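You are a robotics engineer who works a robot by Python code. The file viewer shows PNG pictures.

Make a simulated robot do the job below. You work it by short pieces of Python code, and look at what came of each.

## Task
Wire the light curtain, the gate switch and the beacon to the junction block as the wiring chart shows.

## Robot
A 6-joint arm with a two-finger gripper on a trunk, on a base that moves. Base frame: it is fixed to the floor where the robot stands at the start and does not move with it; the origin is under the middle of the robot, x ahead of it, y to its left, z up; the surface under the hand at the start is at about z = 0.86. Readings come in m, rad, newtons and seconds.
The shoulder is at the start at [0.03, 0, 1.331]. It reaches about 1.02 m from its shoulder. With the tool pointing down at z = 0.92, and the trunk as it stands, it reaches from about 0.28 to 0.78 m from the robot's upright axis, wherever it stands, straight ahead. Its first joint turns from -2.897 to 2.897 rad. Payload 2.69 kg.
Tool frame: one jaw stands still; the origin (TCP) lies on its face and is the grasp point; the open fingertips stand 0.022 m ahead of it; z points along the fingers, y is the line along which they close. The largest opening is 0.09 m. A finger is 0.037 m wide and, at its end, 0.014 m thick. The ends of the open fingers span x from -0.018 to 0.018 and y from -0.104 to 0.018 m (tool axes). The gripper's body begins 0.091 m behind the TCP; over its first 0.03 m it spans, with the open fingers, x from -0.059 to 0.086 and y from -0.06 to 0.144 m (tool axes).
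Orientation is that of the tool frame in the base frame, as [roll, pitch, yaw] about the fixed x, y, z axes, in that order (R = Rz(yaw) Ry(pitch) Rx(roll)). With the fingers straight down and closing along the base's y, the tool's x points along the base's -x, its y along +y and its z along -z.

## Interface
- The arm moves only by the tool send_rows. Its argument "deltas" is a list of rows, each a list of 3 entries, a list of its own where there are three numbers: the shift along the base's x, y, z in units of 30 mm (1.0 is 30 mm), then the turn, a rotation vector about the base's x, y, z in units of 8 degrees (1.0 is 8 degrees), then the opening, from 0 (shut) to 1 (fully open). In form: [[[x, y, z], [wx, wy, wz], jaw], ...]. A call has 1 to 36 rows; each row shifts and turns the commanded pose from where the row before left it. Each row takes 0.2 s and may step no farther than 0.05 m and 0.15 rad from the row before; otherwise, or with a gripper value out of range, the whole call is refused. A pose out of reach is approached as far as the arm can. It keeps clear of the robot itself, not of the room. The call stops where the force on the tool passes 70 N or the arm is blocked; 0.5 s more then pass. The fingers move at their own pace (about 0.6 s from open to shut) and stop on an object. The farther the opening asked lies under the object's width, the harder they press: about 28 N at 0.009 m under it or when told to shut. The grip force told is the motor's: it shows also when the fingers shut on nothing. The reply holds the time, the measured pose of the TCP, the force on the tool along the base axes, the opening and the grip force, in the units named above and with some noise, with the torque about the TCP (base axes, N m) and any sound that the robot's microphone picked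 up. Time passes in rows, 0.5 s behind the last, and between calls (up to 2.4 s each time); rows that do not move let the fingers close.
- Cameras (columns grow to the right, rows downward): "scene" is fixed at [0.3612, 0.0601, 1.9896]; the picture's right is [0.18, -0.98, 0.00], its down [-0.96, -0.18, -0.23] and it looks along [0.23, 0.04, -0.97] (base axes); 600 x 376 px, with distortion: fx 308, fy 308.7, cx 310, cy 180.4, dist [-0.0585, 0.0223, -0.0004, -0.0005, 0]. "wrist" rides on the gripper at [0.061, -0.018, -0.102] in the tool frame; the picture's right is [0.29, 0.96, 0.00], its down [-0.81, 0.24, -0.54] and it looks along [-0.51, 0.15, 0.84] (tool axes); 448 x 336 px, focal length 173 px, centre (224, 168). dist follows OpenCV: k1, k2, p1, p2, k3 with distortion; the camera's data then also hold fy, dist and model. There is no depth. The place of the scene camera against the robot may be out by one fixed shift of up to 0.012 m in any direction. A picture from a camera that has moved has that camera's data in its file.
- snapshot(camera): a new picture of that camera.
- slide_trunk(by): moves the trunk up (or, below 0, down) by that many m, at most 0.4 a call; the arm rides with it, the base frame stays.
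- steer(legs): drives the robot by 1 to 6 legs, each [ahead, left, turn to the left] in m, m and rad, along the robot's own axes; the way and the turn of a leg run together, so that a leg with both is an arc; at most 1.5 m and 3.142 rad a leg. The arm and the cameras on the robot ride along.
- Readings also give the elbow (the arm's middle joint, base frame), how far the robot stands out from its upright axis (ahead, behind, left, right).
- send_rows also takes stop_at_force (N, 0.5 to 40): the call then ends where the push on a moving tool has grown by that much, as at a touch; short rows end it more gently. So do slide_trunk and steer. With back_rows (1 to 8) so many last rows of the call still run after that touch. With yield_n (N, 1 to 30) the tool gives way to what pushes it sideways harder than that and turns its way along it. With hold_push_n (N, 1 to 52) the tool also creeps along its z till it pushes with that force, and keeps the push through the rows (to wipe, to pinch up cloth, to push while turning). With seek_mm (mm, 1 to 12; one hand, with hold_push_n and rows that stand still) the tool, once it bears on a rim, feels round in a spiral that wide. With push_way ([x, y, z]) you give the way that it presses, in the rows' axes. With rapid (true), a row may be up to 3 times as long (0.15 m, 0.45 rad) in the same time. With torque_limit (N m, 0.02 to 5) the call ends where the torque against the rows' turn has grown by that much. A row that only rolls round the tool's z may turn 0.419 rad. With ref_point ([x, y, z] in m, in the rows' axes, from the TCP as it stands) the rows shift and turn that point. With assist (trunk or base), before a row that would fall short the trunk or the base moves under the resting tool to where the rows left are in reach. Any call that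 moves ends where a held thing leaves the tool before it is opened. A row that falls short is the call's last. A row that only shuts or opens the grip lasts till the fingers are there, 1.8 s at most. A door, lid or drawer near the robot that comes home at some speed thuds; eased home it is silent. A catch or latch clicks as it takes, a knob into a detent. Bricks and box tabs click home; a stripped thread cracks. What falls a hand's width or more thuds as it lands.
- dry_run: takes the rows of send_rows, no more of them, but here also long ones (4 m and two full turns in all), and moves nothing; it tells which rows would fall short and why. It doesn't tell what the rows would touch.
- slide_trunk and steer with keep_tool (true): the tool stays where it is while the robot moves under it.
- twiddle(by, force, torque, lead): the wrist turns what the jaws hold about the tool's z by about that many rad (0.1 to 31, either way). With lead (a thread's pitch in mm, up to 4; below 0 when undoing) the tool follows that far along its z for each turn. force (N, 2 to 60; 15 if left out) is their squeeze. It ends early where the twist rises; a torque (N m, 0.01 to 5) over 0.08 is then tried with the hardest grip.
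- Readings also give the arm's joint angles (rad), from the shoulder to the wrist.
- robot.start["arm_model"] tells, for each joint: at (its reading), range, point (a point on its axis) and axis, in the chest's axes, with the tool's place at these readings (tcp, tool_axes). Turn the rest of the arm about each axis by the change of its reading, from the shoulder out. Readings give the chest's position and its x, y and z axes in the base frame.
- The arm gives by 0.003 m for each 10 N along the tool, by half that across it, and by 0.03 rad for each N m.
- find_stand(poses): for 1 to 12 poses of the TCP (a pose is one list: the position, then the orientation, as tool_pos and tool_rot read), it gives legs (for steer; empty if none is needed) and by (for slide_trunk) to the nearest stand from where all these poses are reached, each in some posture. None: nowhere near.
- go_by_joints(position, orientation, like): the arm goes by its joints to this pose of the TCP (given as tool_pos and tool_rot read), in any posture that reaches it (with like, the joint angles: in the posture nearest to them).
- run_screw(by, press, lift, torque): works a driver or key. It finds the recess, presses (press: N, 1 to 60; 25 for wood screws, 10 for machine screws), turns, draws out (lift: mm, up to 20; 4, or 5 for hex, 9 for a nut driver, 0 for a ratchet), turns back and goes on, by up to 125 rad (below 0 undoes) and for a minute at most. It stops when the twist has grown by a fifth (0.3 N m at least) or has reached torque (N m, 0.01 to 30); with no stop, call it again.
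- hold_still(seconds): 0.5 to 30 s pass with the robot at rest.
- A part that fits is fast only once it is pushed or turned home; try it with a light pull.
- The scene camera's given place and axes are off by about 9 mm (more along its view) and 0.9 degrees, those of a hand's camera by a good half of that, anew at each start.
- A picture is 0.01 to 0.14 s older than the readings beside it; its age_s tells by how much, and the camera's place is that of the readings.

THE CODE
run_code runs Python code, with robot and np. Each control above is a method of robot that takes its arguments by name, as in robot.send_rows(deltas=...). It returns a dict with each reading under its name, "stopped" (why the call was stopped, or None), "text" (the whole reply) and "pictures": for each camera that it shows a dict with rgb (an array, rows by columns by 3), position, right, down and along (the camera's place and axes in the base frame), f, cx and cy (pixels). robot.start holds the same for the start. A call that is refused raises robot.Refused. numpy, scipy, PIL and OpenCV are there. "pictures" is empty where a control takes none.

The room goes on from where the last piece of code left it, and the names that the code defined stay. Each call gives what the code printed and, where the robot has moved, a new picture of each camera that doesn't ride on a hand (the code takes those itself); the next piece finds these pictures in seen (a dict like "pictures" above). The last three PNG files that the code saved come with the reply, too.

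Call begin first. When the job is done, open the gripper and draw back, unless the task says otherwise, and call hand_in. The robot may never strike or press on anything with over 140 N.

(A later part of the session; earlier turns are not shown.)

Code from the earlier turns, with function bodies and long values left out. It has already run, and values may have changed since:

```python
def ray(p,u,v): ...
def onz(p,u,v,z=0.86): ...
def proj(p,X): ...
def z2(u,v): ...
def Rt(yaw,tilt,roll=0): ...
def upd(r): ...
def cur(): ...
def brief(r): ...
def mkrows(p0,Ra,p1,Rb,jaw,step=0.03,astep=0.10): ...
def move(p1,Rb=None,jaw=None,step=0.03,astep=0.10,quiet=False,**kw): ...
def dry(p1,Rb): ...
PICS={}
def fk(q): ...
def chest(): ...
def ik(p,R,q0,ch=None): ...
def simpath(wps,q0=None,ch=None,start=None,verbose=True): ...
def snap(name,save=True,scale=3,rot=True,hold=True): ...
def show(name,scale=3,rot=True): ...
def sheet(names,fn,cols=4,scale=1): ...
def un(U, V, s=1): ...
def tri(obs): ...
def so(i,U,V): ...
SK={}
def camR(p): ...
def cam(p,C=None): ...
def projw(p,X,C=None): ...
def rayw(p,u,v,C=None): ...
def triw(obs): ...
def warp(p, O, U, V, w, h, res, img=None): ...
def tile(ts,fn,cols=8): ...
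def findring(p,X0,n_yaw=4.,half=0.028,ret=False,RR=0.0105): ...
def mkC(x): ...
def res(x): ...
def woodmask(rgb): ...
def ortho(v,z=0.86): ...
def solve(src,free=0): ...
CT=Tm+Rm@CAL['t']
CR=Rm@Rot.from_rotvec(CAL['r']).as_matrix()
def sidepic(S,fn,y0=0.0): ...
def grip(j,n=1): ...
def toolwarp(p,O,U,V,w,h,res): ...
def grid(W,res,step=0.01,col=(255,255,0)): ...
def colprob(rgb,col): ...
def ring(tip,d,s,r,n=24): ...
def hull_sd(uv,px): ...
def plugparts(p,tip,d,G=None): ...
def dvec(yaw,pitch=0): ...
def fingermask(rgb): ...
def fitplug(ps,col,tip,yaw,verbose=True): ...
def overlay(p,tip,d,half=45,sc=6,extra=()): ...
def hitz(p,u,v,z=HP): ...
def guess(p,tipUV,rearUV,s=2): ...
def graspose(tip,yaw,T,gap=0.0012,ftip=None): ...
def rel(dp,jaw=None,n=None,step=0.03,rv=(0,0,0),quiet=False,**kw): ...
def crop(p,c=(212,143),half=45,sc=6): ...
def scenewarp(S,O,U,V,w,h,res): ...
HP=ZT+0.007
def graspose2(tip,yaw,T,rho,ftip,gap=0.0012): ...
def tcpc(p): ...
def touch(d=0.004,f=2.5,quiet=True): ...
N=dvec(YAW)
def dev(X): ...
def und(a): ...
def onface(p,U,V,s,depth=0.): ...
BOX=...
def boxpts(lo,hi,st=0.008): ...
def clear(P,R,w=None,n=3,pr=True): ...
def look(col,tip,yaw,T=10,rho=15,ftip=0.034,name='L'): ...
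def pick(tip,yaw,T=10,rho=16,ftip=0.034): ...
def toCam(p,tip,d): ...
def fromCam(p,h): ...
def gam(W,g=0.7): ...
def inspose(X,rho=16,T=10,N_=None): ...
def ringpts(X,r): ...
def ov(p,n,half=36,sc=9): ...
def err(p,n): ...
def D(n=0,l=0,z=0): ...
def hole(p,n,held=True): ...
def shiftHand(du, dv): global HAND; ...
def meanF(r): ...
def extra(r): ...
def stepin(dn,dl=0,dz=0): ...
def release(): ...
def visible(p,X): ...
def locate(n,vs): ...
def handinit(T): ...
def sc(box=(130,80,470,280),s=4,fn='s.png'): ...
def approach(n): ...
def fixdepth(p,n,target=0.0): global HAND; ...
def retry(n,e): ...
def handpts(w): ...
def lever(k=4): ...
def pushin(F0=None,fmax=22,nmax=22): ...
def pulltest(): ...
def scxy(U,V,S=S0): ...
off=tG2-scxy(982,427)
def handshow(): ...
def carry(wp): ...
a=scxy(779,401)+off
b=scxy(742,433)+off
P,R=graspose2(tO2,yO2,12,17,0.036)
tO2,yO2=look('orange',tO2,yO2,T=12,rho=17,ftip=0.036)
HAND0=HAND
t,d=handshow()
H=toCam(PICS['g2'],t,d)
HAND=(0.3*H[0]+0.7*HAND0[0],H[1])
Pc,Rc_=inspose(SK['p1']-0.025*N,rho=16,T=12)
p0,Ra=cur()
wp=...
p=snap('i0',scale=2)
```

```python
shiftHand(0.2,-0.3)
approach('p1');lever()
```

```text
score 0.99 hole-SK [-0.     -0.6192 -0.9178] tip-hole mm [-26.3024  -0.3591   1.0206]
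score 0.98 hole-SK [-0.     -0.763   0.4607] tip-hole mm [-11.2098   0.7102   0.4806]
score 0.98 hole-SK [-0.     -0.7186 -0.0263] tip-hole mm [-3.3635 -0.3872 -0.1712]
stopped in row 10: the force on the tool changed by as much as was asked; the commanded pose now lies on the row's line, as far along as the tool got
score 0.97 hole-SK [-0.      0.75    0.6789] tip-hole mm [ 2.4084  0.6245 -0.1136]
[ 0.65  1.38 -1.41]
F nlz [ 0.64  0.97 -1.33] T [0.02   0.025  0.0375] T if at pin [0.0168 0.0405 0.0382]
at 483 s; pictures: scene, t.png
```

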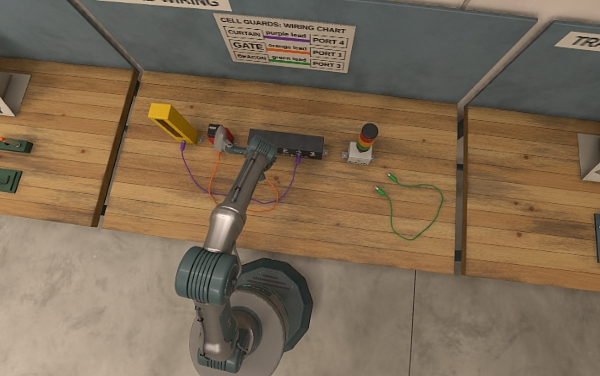

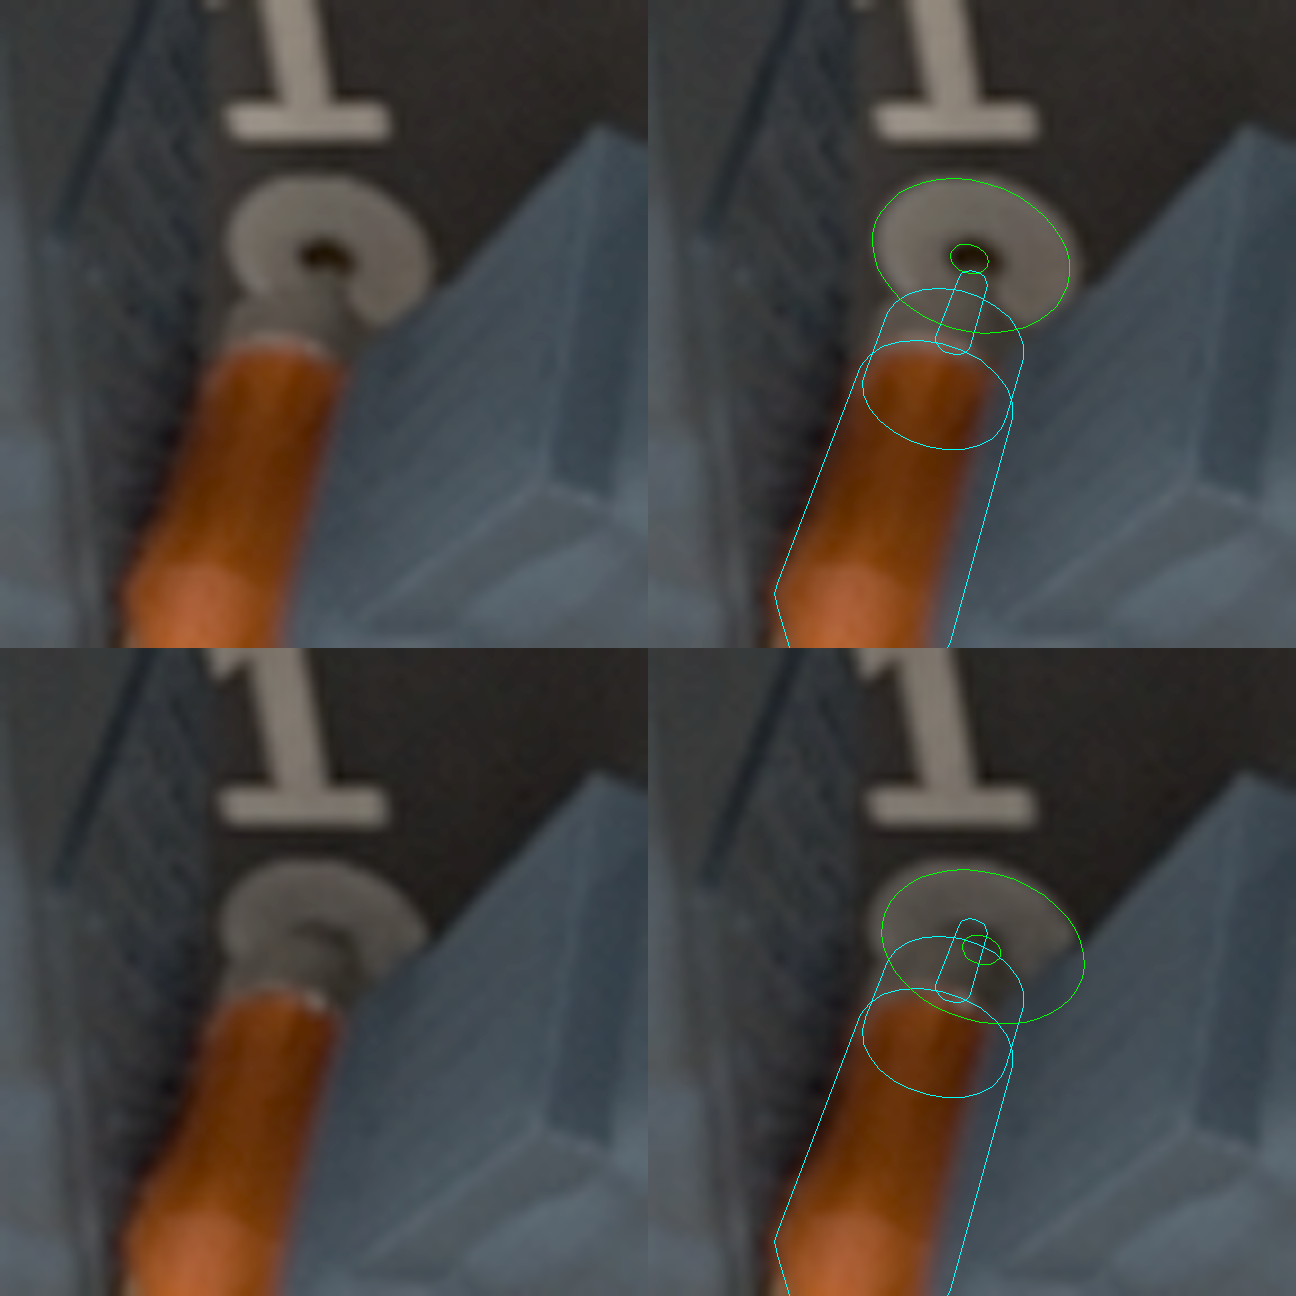

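```python
ok=pushin([0,1.0,-1.3]);print(ok)
p=snap('i6',save=False);tile(ov(p,'p1'),'t.png',2)
if ok:
    pulltest();release()
    p0,R=cur();move(p0+[-0.04,0.0,0.03],Rt(0,5,0),quiet=True,step=0.015,astep=0.06);snap('a',scale=2)
```

```text
tip n,l,z [  3.2  98.6 905. ] F n,l,z [-2.8  2.  -1. ] w 0.0124 []
tip n,l,z [  2.9 100.  905.4] F n,l,z [-4.5  0.9  1.4] w 0.0124 []
tip n,l,z [  4.2 100.9 905.7] F n,l,z [-4.6  1.8 -0. ] w 0.0124 []
tip n,l,z [  4.7 100.6 905.6] F n,l,z [-6.5  0.1 -0.1] w 0.0124 []
tip n,l,z [  5.  100.6 905.7] F n,l,z [-7.2 -0.2  0. ] w 0.0124 []
tip n,l,z [  5.2  99.8 906.5] F n,l,z [-9.7 -0.4  1.8] w 0.0124 []
tip n,l,z [  6.8 100.1 905.6] F n,l,z [-11.2   1.1   0.1] w 0.0124 []
tip n,l,z [  9.5 101.  906.4] F n,l,z [-9.3 -0.7 -0.4] w 0.0124 []
tip n,l,z [  9.5 100.2 905. ] F n,l,z [-9.3 -0.6  1.4] w 0.0124 ['heard: snap']
tip n,l,z [ 10.2 100.1 906.4] F n,l,z [-10.   -0.9   1.5] w 0.0124 []
tip n,l,z [ 10.2 100.1 906.4] F n,l,z [-11.9   0.8   1.6] w 0.0124 []
tip n,l,z [ 10.2 100.2 906.3] F n,l,z [-14.   -0.7   0.3] w 0.0124 []
True
tip n,l,z [ 10.2 100.2 906.3] F n,l,z [-11.9   1.2   0.1] w 0.0124 []
tip n,l,z [ 10.2 100.2 906.3] F n,l,z [-9.2  0.1  1.3] w 0.0124 []
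tip n,l,z [ 10.2 100.1 906.3] F n,l,z [-3.6  0.2 -0.8] w 0.0124 []
tip n,l,z [ 10.2 100.1 906.4] F n,l,z [-0.5  0.5 -1.8] w 0.0124 []
tip n,l,z [ 10.2 100.2 906.4] F n,l,z [ 2.2 -0.8 -2.1] w 0.0124 []
tip n,l,z [ 10.2 100.2 906.5] F n,l,z [ 0.1 -0.2 -2.5] w 0.0124 []
open 0.0251 [-0.67  0.52 -0.19] []
None []
at 508 s; pictures: scene, t.png, a.png
```

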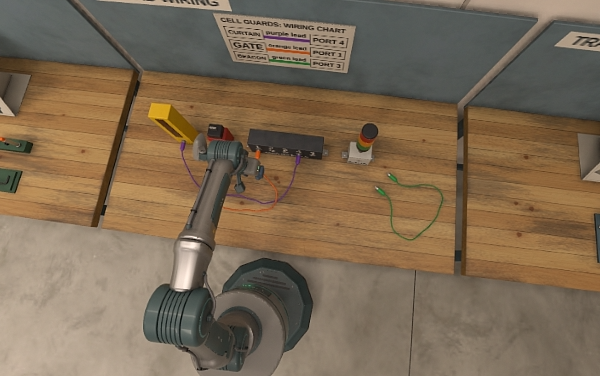

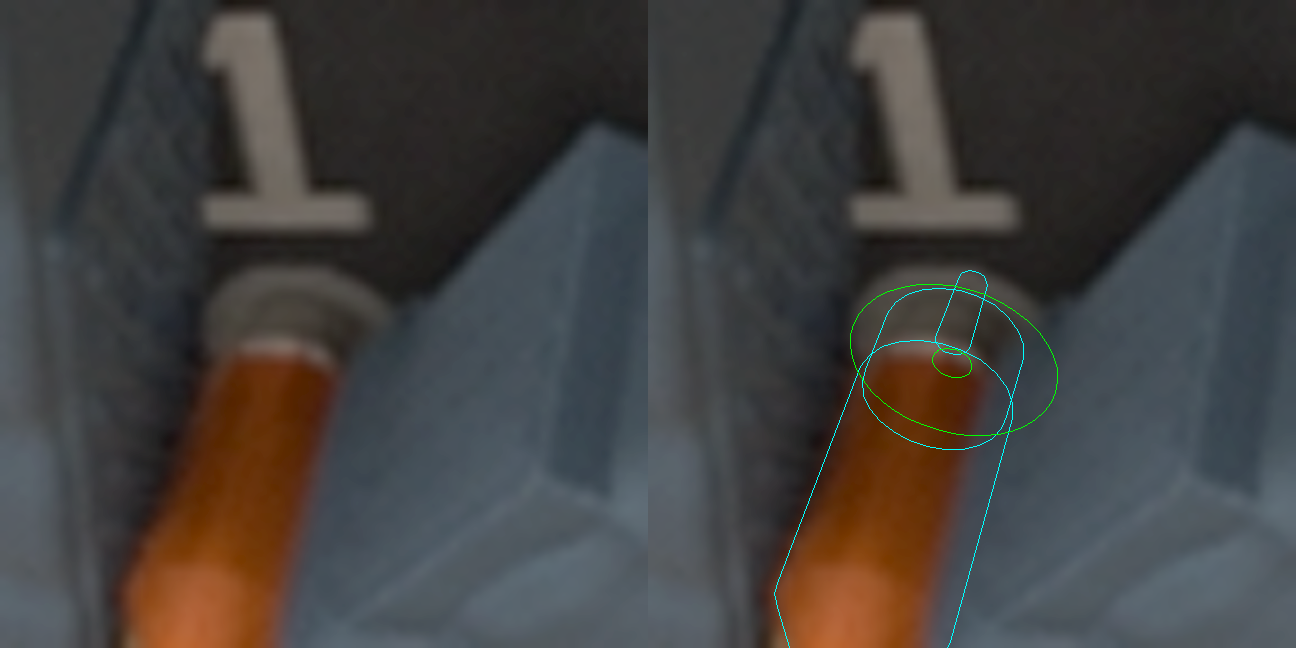

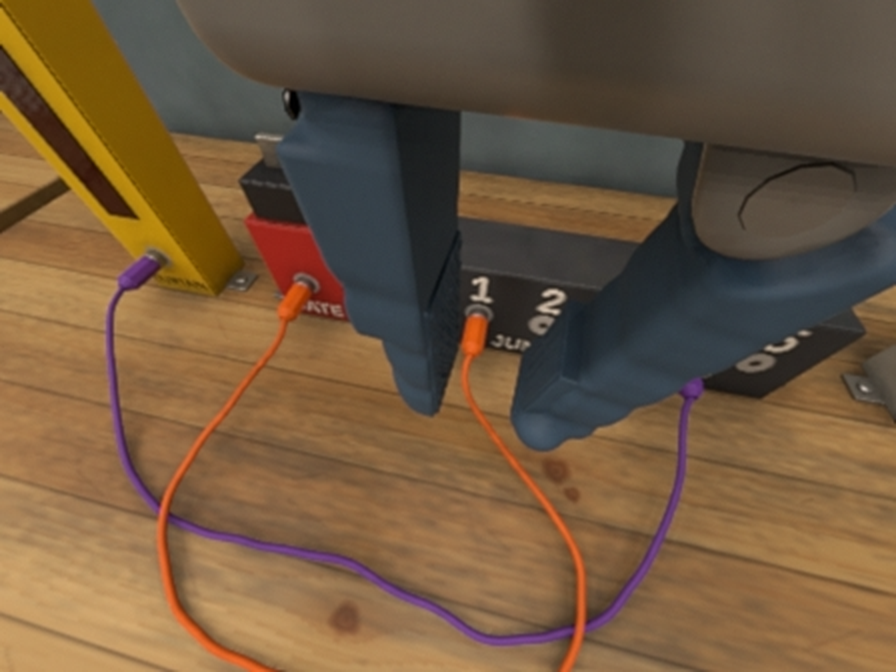

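```python
BOX['plug4']=([-0.06,-0.0585,0.897],[0,-0.0415,0.914]);BOX['plug1']=([-0.06,0.091,0.897],[0,0.109,0.914])
for rho in(-20,-15,-10,-5,0,16):
    for w in(0.013,0.021):
        Pp,R=inspose(SK['p3']+0.012*N,rho=rho,T=12);print(rho,w,end=' ');clear(Pp,R,w,n=7)
move([0.50,0.30,1.05],Rt(20,0),quiet=True)
r=upd(robot.steer(legs=[[0.0,-0.27,0]]));print(r['text'])
```

```text
-20 0.013 [(3.5, 'tip', 'block'), (3.7, 'moving', 'block'), (3.8, 'fixed', 'block'), (8.5, 'moving', 'plug4'), (11.9, 'pod', 'gatehead'), (19.2, 'pod', 'block'), (21.3, 'pod', 'gate')]
-20 0.021 [(3.5, 'moving', 'block'), (3.5, 'tip', 'block'), (3.8, 'fixed', 'block'), (5.5, 'moving', 'plug4'), (11.9, 'pod', 'gatehead'), (19.2, 'pod', 'block'), (21.3, 'pod', 'gate')]
-15 0.013 [(3.5, 'tip', 'block'), (3.7, 'moving', 'block'), (3.8, 'fixed', 'block'), (7.2, 'moving', 'plug4'), (24.7, 'pod', 'gatehead'), (29.2, 'pod', 'block'), (31.7, 'pod', 'gate')]
-15 0.021 [(1.8, 'moving', 'plug4'), (3.5, 'moving', 'block'), (3.5, 'tip', 'block'), (3.8, 'fixed', 'block'), (24.7, 'pod', 'gatehead'), (29.2, 'pod', 'block'), (31.7, 'pod', 'gate')]
-10 0.013 [(3.5, 'tip', 'block'), (3.7, 'moving', 'block'), (3.8, 'fixed', 'block'), (6.7, 'moving', 'plug4'), (36.1, 'pod', 'gatehead'), (39.5, 'pod', 'block'), (44.5, 'pod', 'gate')]
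-10 0.021 [(-1.8, 'moving', 'plug4'), (3.5, 'moving', 'block'), (3.5, 'tip', 'block'), (3.8, 'fixed', 'block'), (36.1, 'pod', 'gatehead'), (39.5, 'pod', 'block'), (44.5, 'pod', 'gate')]
-5 0.013 [(3.5, 'tip', 'block'), (3.7, 'moving', 'block'), (3.8, 'fixed', 'block'), (4.9, 'moving', 'plug4'), (46.7, 'pod', 'gatehead'), (47.9, 'tip', 'plug4'), (48.3, 'fixed', 'plug4')]
-5 0.021 [(-2.1, 'moving', 'plug4'), (3.5, 'moving', 'block'), (3.5, 'tip', 'block'), (3.8, 'fixed', 'block'), (46.7, 'pod', 'gatehead'), (47.9, 'tip', 'plug4'), (48.3, 'fixed', 'plug4')]
0 0.013 [(3.5, 'tip', 'block'), (3.7, 'moving', 'block'), (3.8, 'fixed', 'block'), (4.1, 'moving', 'plug4'), (48.7, 'fixed', 'plug4'), (48.8, 'tip', 'plug4'), (59.7, 'pod', 'gatehead')]
0 0.021 [(-2.2, 'moving', 'plug4'), (3.5, 'moving', 'block'), (3.5, 'tip', 'block'), (3.8, 'fixed', 'block'), (48.7, 'fixed', 'plug4'), (48.8, 'tip', 'plug4'), (59.7, 'pod', 'gatehead')]
16 0.013 [(-1.1, 'moving', 'plug4'), (3.5, 'tip', 'block'), (3.7, 'moving', 'block'), (3.8, 'fixed', 'block'), (43.4, 'body', 'block'), (44.8, 'fixed', 'plug4'), (48.4, 'tip', 'plug4')]
16 0.021 [(-7.2, 'moving', 'plug4'), (3.5, 'moving', 'block'), (3.5, 'tip', 'block'), (3.8, 'fixed', 'block'), (43.4, 'body', 'block'), (44.8, 'fixed', 'plug4'), (48.4, 'tip', 'plug4')]
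time: 511.2
tool_pos: [0.5002, 0.0327, 1.0485]
tool_rot: [3.139, 0.003, -2.792]
wrist_force: [0.5, -1.2, -0.1]
ft_torque: [0.02, 0.03, -0.04]
grip_width: 0.0251
finger_force: 0.1
joint angles: [-0.056, 0.194, 0.0, 1.733, 0.002, 1.211, -0.291]
elbow: [0.1337, 0.0121, 1.3817]
trunk travel left (down, up): [-0.061, 0.479]
robot x, y, heading: [-0.015, 0.0027, 0.006]
stands out: [0.562, 0.27, 0.27, 0.27]
chest position: [-0.0128, 0.0044, 0.9923]
chest axes: [[1.0, 0.0037, -0.0024], [-0.0037, 1.0, -0.0001], [0.0024, 0.0001, 1.0]]
at 511 s; pictures: scene
```

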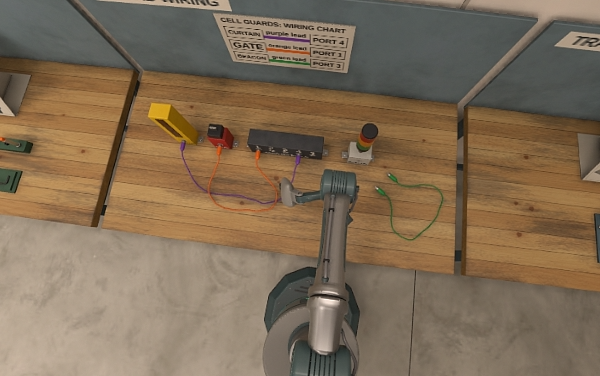

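```python
tG2=np.array([0.6167,-0.1193,HP]);yG2=58.7
P,R=graspose2(tG2,yG2,12,17,0.036)
wp=[(P+[-0.04,0,0.13],Rt(yG2,0))]
simpath(wp+[(P+[0,0,0.06],Rt(yG2,0)),(P,R)])
for w_ in wp+[(P,R)]:clear(*w_,0.03)
move(*wp[0],jaw=0.35,quiet=True)
tG2,yG2=look('green',tG2,yG2,T=12,rho=17,ftip=0.036)
PICS['bv5']=PICS['L1'];PICS['bv6']=PICS['L2']
```

```text
[ 0.5541 -0.1477  1.0136] q [ 0.28  0.41  0.    1.53  0.    1.2  -1.3 ] maxstep 0.16 min|q6| 1.19 err 0.0000 
[ 0.5941 -0.1477  0.9436] q [ 0.26  0.56  0.    1.48  0.    1.1  -1.29] maxstep 0.05 min|q6| 1.10 err 0.0000 
[ 0.5941 -0.1477  0.8836] q [ 0.37  0.77  0.    1.32  0.27  1.32 -1.46] maxstep 0.08 min|q6| 1.15 err 0.0000 
[(107.9, 'wrist', 'lamp'), (111.9, 'box', 'lamp'), (115.5, 'body', 'lamp')]
[(82.9, 'box', 'beacon'), (83.0, 'cam', 'table'), (84.9, 'body', 'table')]
[(50.4, 'wrist', 'lamp'), (59.0, 'box', 'lamp'), (67.7, 'moving', 'beacon')]
plug tip [ 0.6154 -0.1177] yaw 58.5 rms 0.053
[(85.4, 'moving', 'beacon'), (89.6, 'box', 'lamp'), (91.2, 'box', 'beacon')]
plug tip [ 0.6156 -0.1201] yaw 58.1 rms 0.067
plug tip [ 0.6155 -0.1188] yaw 58.6 rms 0.135
at 517 s; pictures: scene, t.png, L1.png
```

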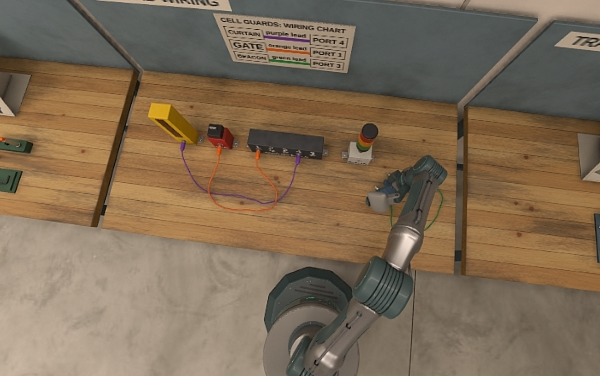

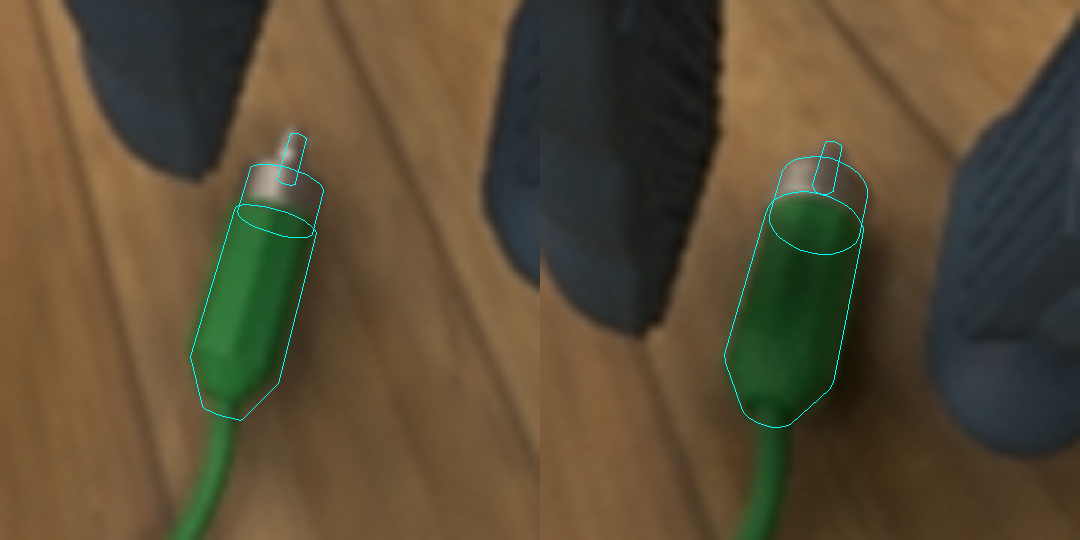

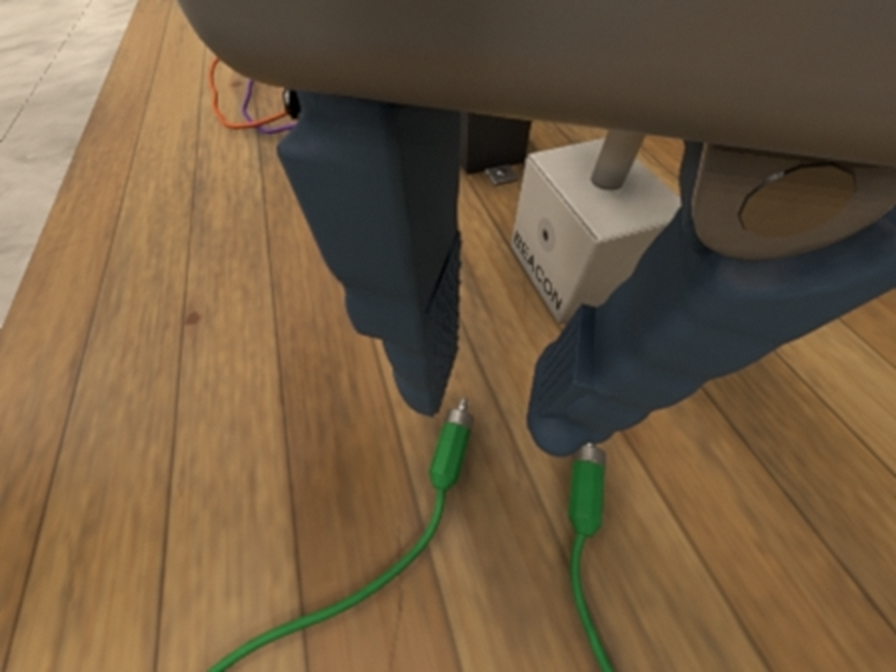

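```python
HAND0=HAND
pick(tG2,yG2,T=12,rho=17,ftip=0.036)
t,d=handshow()
H=toCam(PICS['g2'],t,d);print(CT+CR@H[0],CR@H[1],'prev',CT+CR@HAND0[0])
```

```text
[(83.0, 'cam', 'table'), (83.3, 'box', 'beacon'), (84.9, 'body', 'table')]
touch z 0.8864 F [0.4, 1.2, 1.4] w 0.0222 gf 0.1 stopped
touch z 0.8831 F [0.7, 0.5, 2.8] w 0.0159 gf 0.1 stopped
touch z 0.8831 F [0.8, 0.6, 1.5] w 0.0141 gf 2.9 stopped
0.0132 11.7
0.0128 27.7 [0.3, 0.0, 1.2]
lifted 0.0128 27.7
[-0.0337 -0.0082  0.0214] [-0.9812 -0.0168  0.1925] prev [-0.0333 -0.0083  0.0209]
at 532 s; pictures: scene, t.png, t2.png
```

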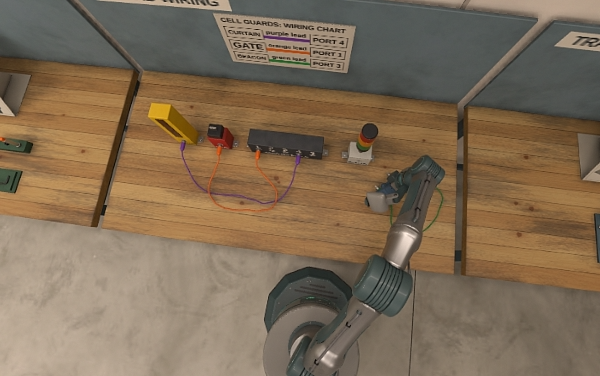

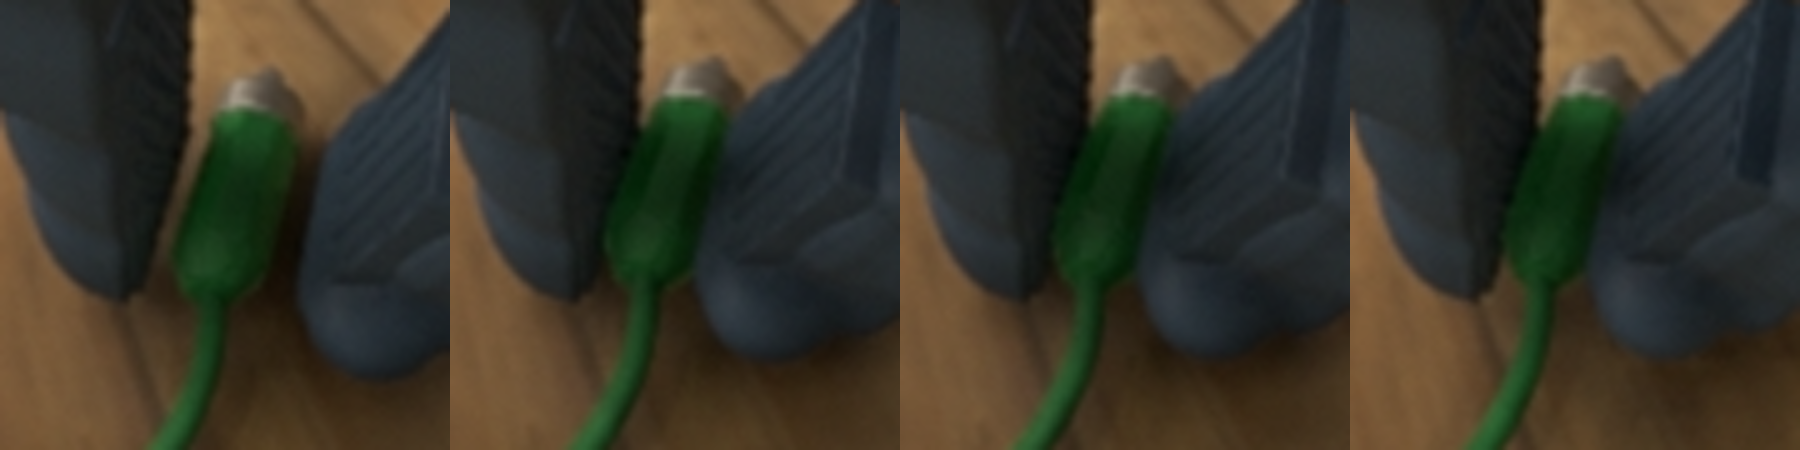

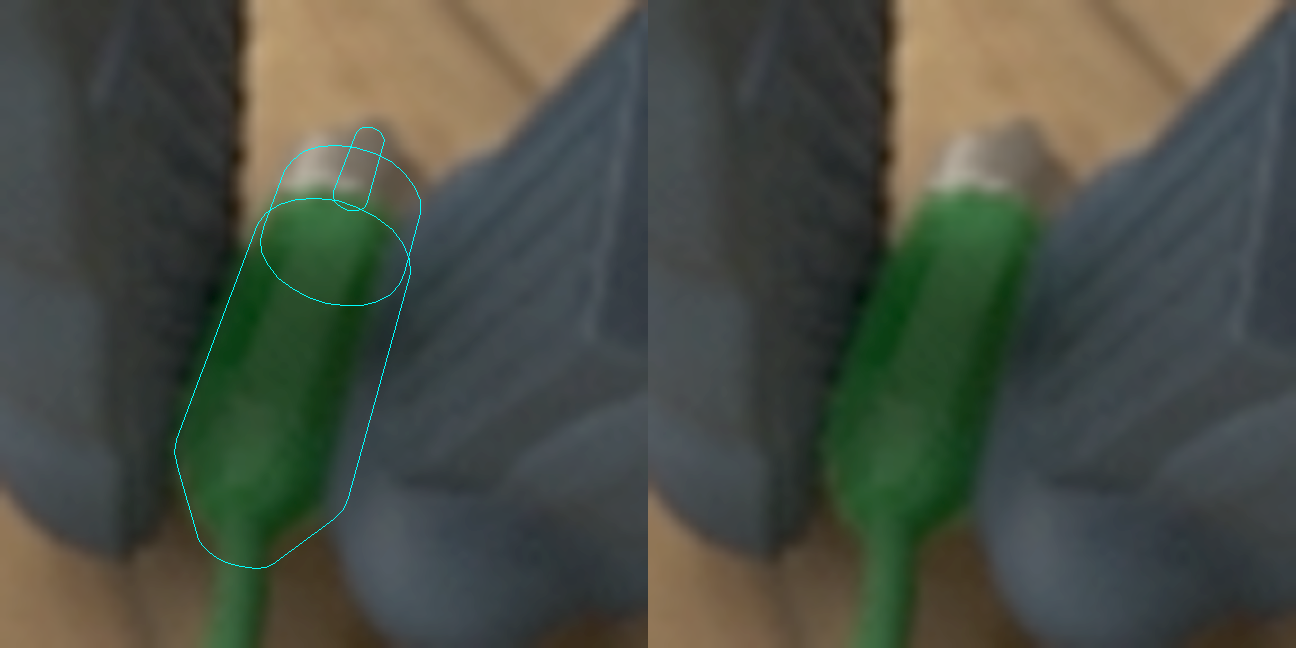

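```python
HAND=(0.5*H[0]+0.5*HAND0[0]+0.0015*H[1],H[1]);shiftHand(0.3,0)
Pc,Rc_=inspose(SK['p3']-0.025*N,rho=-17,T=12)
p0,Ra=cur()
wp=[(p0+[-0.02,0.0,0.06],Ra),([0.54,-0.07,1.02],Rt(45,12,15)),([0.54,0.08,1.03],Rt(25,12,5)),([0.56,0.21,1.0],Rt(6,12,-12)),(Pc+[-0.015,0,0.03],Rc_),(Pc,Rc_)]
simpath(wp)
for w_ in wp:clear(*w_,0.013,n=2)
def carry(wp,m=12):
    for w_ in wp:assert clear(*w_,0.014,n=1,pr=False)>m
    for w_ in wp:
        r=move(*w_,step=0.013,astep=0.06,quiet=True);print(r['grip_width'],r['wrist_force'],r['stopped'],extra(r))
        if r['stopped'] or r['grip_width']<0.011:raise RuntimeError('stop')
carry(wp,5)
p=snap('i0',scale=2);e=err(p,'p3');tile(ov(p,'p3',40,10),'t.png',2);sc();
```

```text
[ 0.572  -0.1475  0.9538] q [ 0.37  0.64  0.    1.35  0.25  1.42 -1.44] maxstep 0.04 min|q6| 1.36 err 0.0000 
[ 0.54 -0.07  1.02] q [ 0.28  0.39  0.    1.57  0.32  1.32 -1.14] maxstep 0.08 min|q6| 1.32 err 0.0000 
[0.54 0.08 1.03] q [-0.07  0.23  0.    1.76  0.19  0.99 -0.44] maxstep 0.14 min|q6| 0.99 err 0.0000 
[0.56 0.21 1.  ] q [-0.46  0.39  0.    1.61 -0.31  1.03  0.49] maxstep 0.20 min|q6| 0.94 err 0.0000 
[0.5937 0.2341 0.9473] q [-0.5   0.57  0.    1.48 -0.4   1.07  0.59] maxstep 0.06 min|q6| 1.04 err 0.0000 
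[0.6087 0.2341 0.9173] q [-0.49  0.63  0.    1.46 -0.41  1.02  0.6 ] maxstep 0.03 min|q6| 1.02 err 0.0000 
[(102.0, 'moving', 'beacon'), (102.6, 'box', 'lamp')]
[(106.8, 'box', 'lamp'), (107.1, 'body', 'lamp')]
[(122.4, 'body', 'lamp'), (124.5, 'moving', 'lamp')]
[(81.6, 'tip', 'plug4'), (87.7, 'fixed', 'plug4')]
[(38.8, 'moving', 'plug4'), (49.9, 'pod', 'gatehead')]
[(11.0, 'moving', 'plug4'), (36.9, 'pod', 'gate')]
0.0128 [0.2, -0.8, -0.5] None []
0.0128 [0.0, -0.9, -0.2] None []
0.0128 [-0.8, 0.5, 0.9] None []
0.0128 [-0.6, 0.1, 0.3] None []
0.0128 [1.3, -1.0, -0.7] None []
0.0128 [0.2, 0.8, -0.9] None []
score 0.98 hole-SK [ 0.     -1.1031  0.5589] tip-hole mm [-24.0191  -0.4926  -0.1381]
at 545 s; pictures: scene, i0.png, t.png, s.png
```

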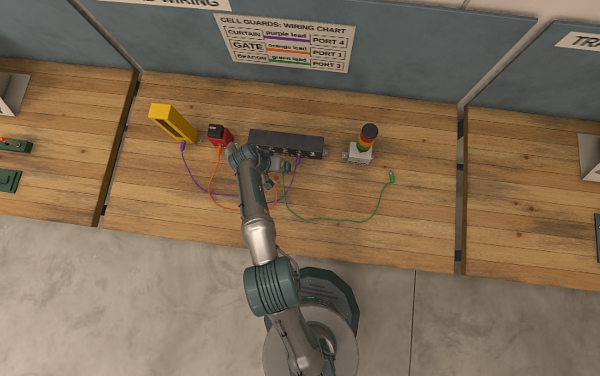

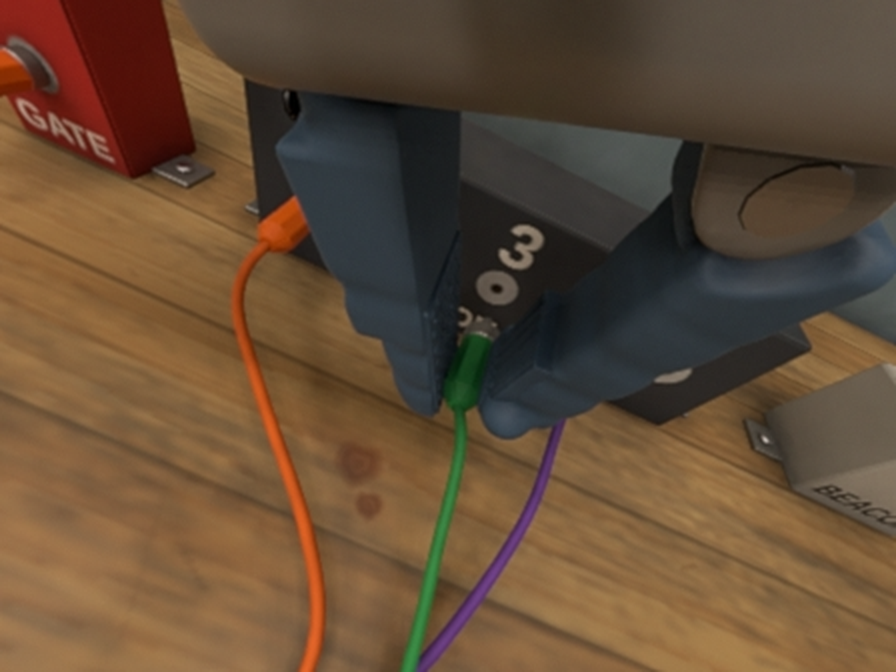

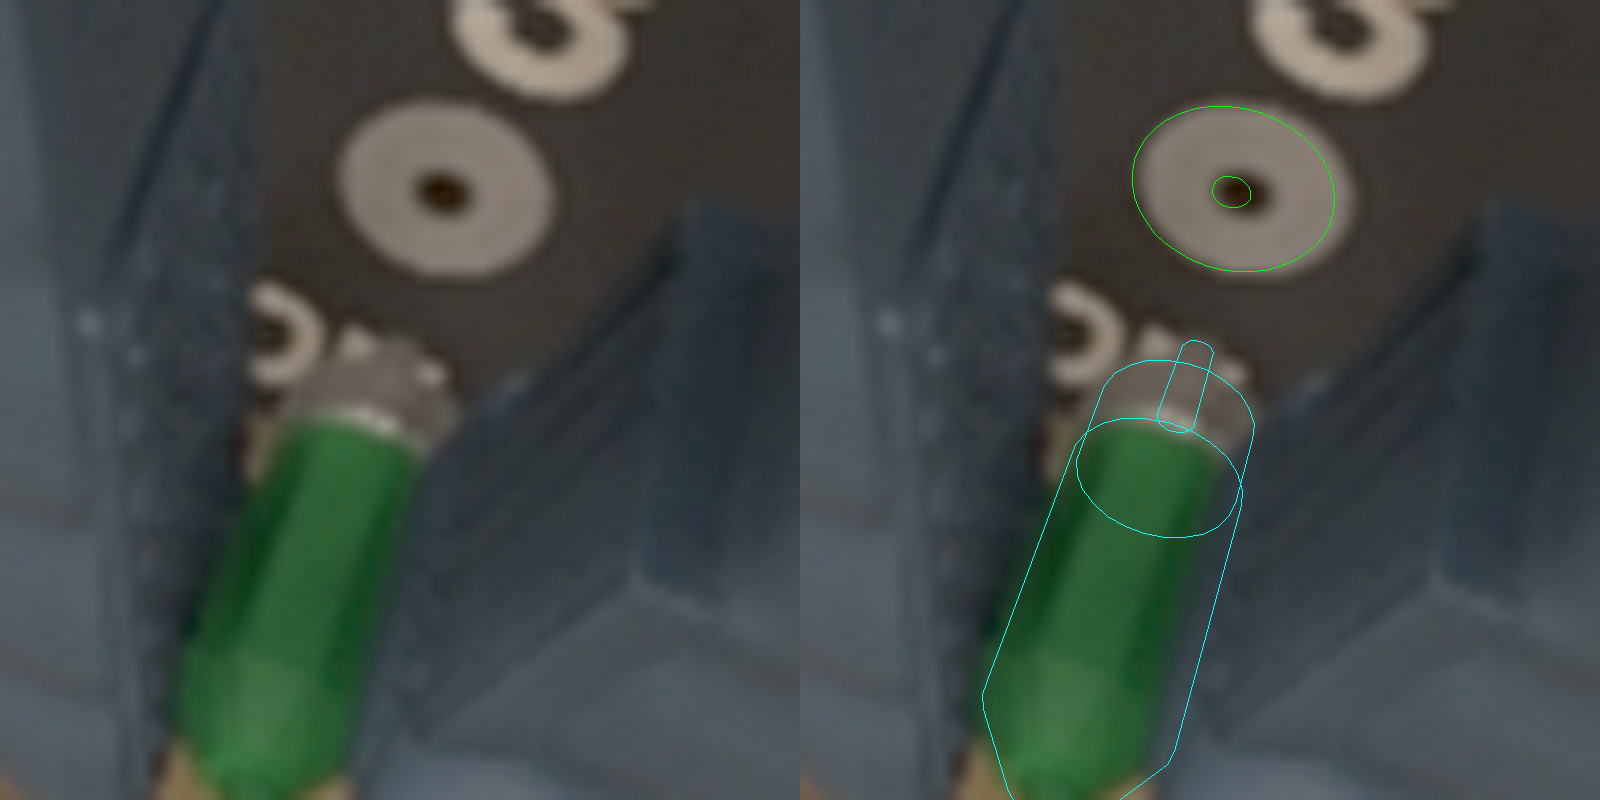

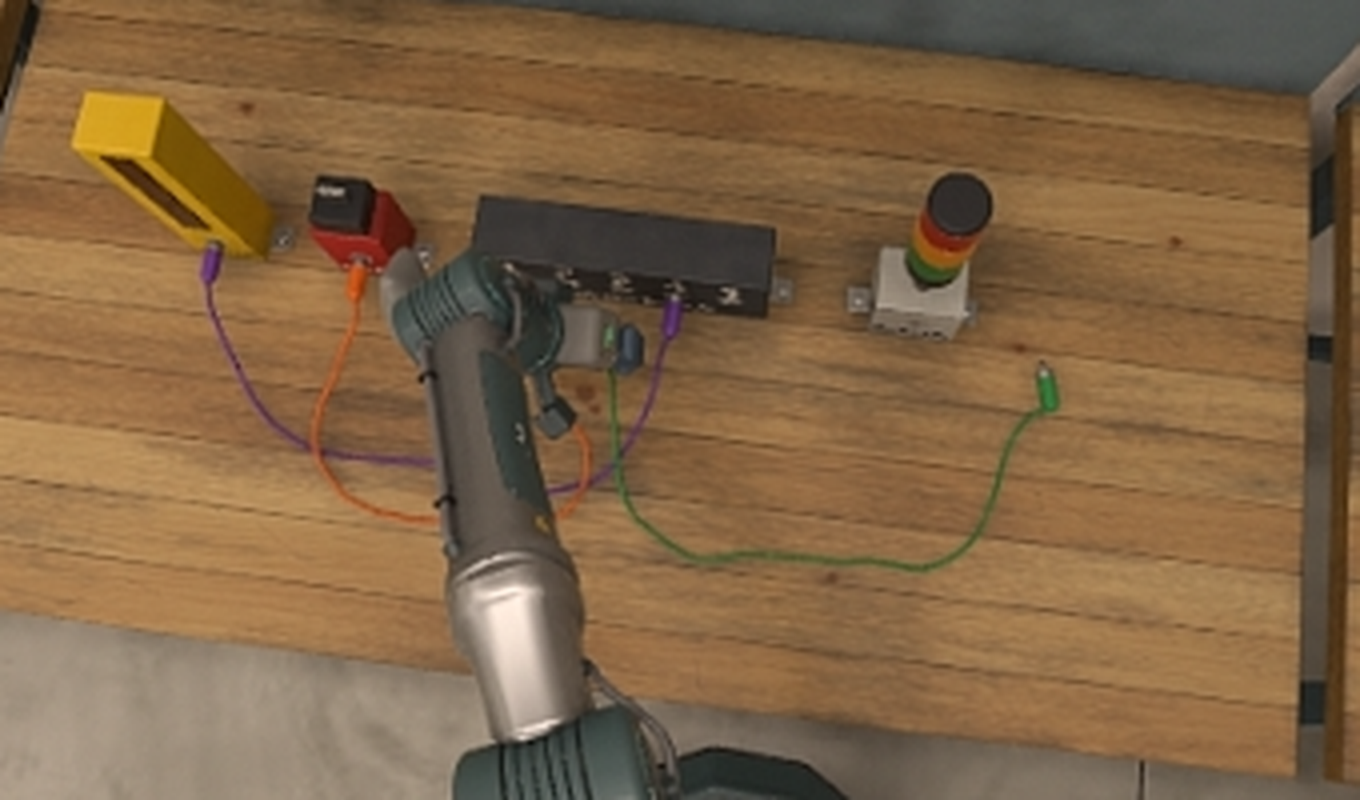

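```python
approach('p3');lever()
```

```text
score 0.98 hole-SK [ 0.     -1.1031  0.5589] tip-hole mm [-24.0191  -0.4926  -0.1381]
score 0.98 hole-SK [0.     0.1666 0.6015] tip-hole mm [-11.2285  -0.0445  -1.0073]
score 0.98 hole-SK [-0.      0.6337 -0.1145] tip-hole mm [-4.1563 -0.0664  0.1462]
stopped in row 12: the force on the tool changed by as much as was asked; the commanded pose now lies on the row's line, as far along as the tool got
score 0.98 hole-SK [-0.      0.936   0.1801] tip-hole mm [ 4.0747 -0.1413  0.3061]
[ 0.8   1.26 -1.43]
F nlz [ 1.7   1.32 -1.69] T [0.04   0.0475 0.1   ] T if at pin [0.0323 0.0474 0.0711]
at 554 s; pictures: scene, t.png
```

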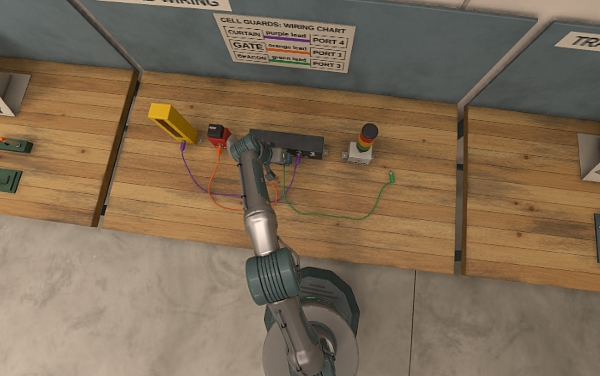

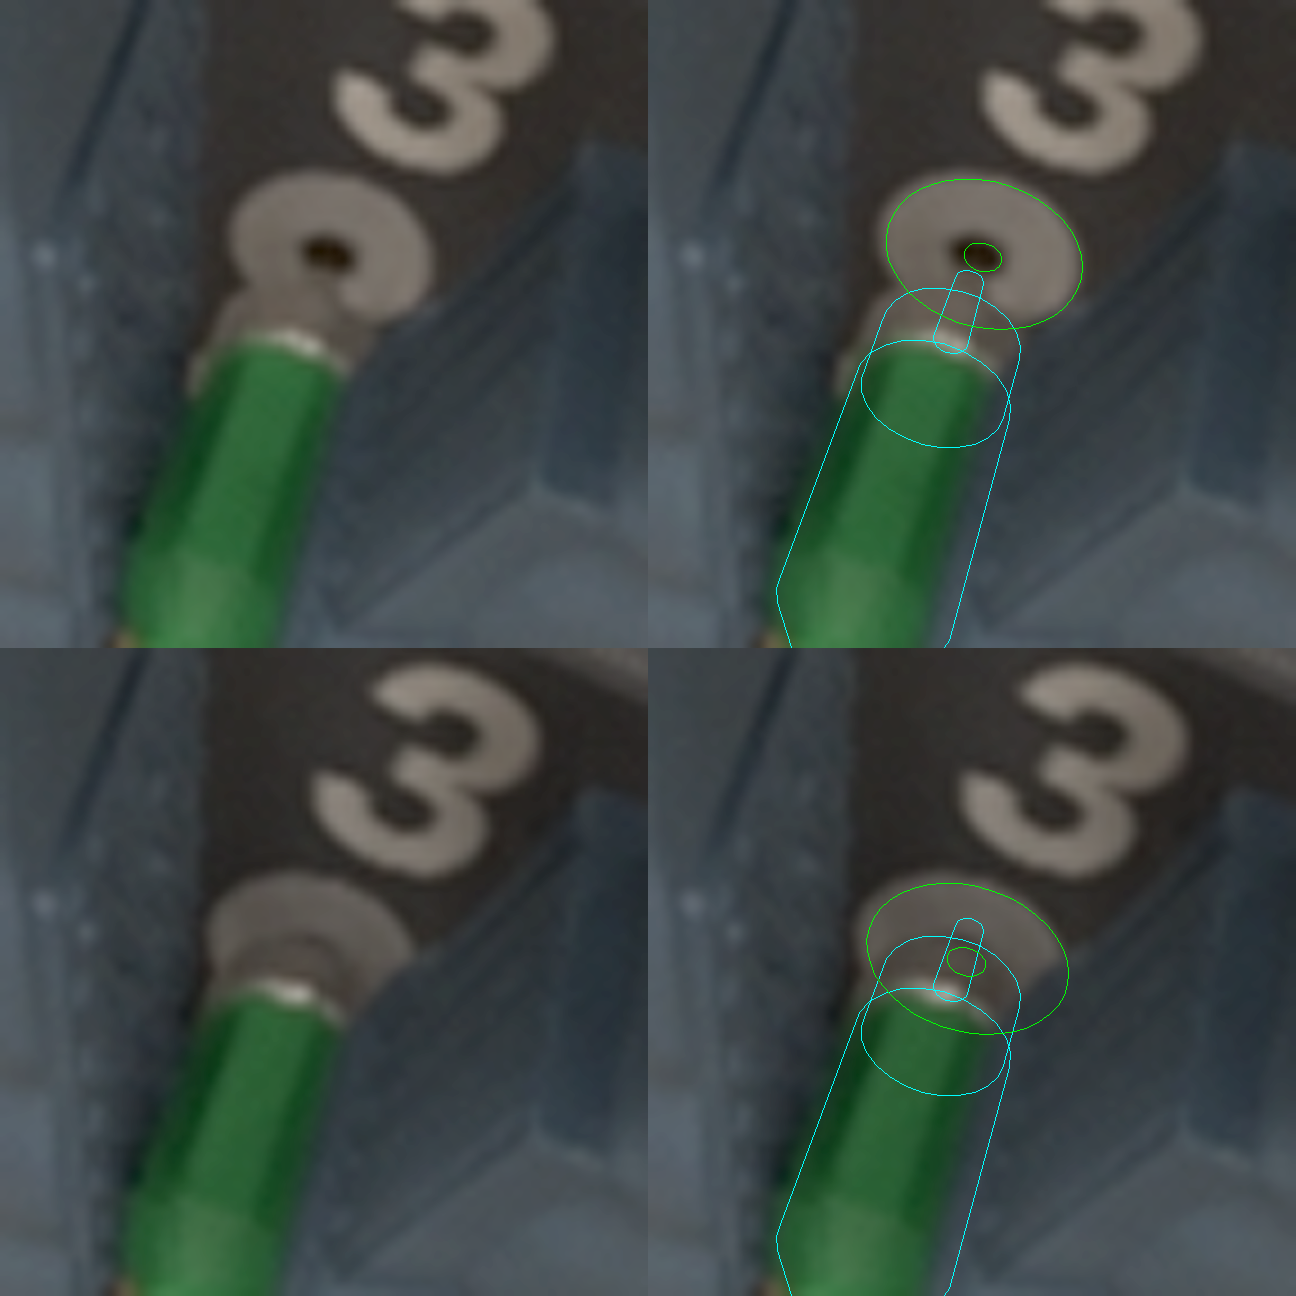

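```python
def release(j=0.28):
    r=grip(0.16);r=grip(j,2);print('open',r['grip_width'],meanF(r),extra(r))
    p0,R=cur()
    rel(0.0025*R[:,1]-0.0015*N,step=0.0015,quiet=True)
    r=rel(-0.035*R[:,2]-0.004*N,step=0.005,quiet=True,stop_at_force=5);print(r['stopped'],extra(r))
    assert not r['stopped']
    r=rel([-0.03,0,0.02],step=0.015,quiet=True)
ok=pushin([0,1.3,-1.7]);print(ok)
p=snap('i6',save=False);tile(ov(p,'p3'),'t.png',2)
if ok:
    pulltest();release(0.22)
    p0,R=cur();move(p0+[-0.04,-0.02,0.03],Rt(0,5,0),quiet=True,step=0.015,astep=0.06);snap('a',scale=2);sc()
```

```text
tip n,l,z [  4.3  -0.3 906. ] F n,l,z [ 0.2  1.5 -1.6] w 0.0128 []
tip n,l,z [  4.6  -0.4 906. ] F n,l,z [-5.8 -1.2  0.8] w 0.0128 []
tip n,l,z [  5.3  -0.5 905.9] F n,l,z [-6.4 -0.  -1. ] w 0.0128 []
tip n,l,z [  5.5  -0.1 905.9] F n,l,z [-8.6  0.   0.1] w 0.0128 []
tip n,l,z [  5.8  -0.  905.7] F n,l,z [-10.1  -2.    0.7] w 0.0128 []
tip n,l,z [  5.3  -0.5 906.4] F n,l,z [-12.2  -1.    1.1] w 0.0128 []
tip n,l,z [  7.6  -0.8 905.8] F n,l,z [-9.7 -0.7 -0.7] w 0.0128 []
tip n,l,z [ 10.   -0.7 905.3] F n,l,z [-10.   -0.2  -0.4] w 0.0128 ['heard: snap']
tip n,l,z [ 10.5  -0.6 905.4] F n,l,z [-9.6 -2.1  1.5] w 0.0128 []
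tip n,l,z [ 10.4  -0.4 906.3] F n,l,z [-13.1  -1.4   1.2] w 0.0128 []
True
tip n,l,z [ 10.4  -0.5 906.3] F n,l,z [-8.6 -0.   1.4] w 0.0128 []
tip n,l,z [ 10.4  -0.4 906.2] F n,l,z [-5.2  0.8 -0.6] w 0.0128 []
tip n,l,z [ 10.5  -0.4 906.3] F n,l,z [-1.4  0.5 -2.1] w 0.0128 []
tip n,l,z [ 10.5  -0.3 906.4] F n,l,z [ 2.6 -0.1 -1.7] w 0.0128 []
tip n,l,z [ 10.5  -0.3 906.4] F n,l,z [ 3.1  0.4 -1.8] w 0.0128 []
open 0.0192 [-0.32  0.04  0.03] []
None []
at 576 s; pictures: scene, t.png, a.png, s.png
```

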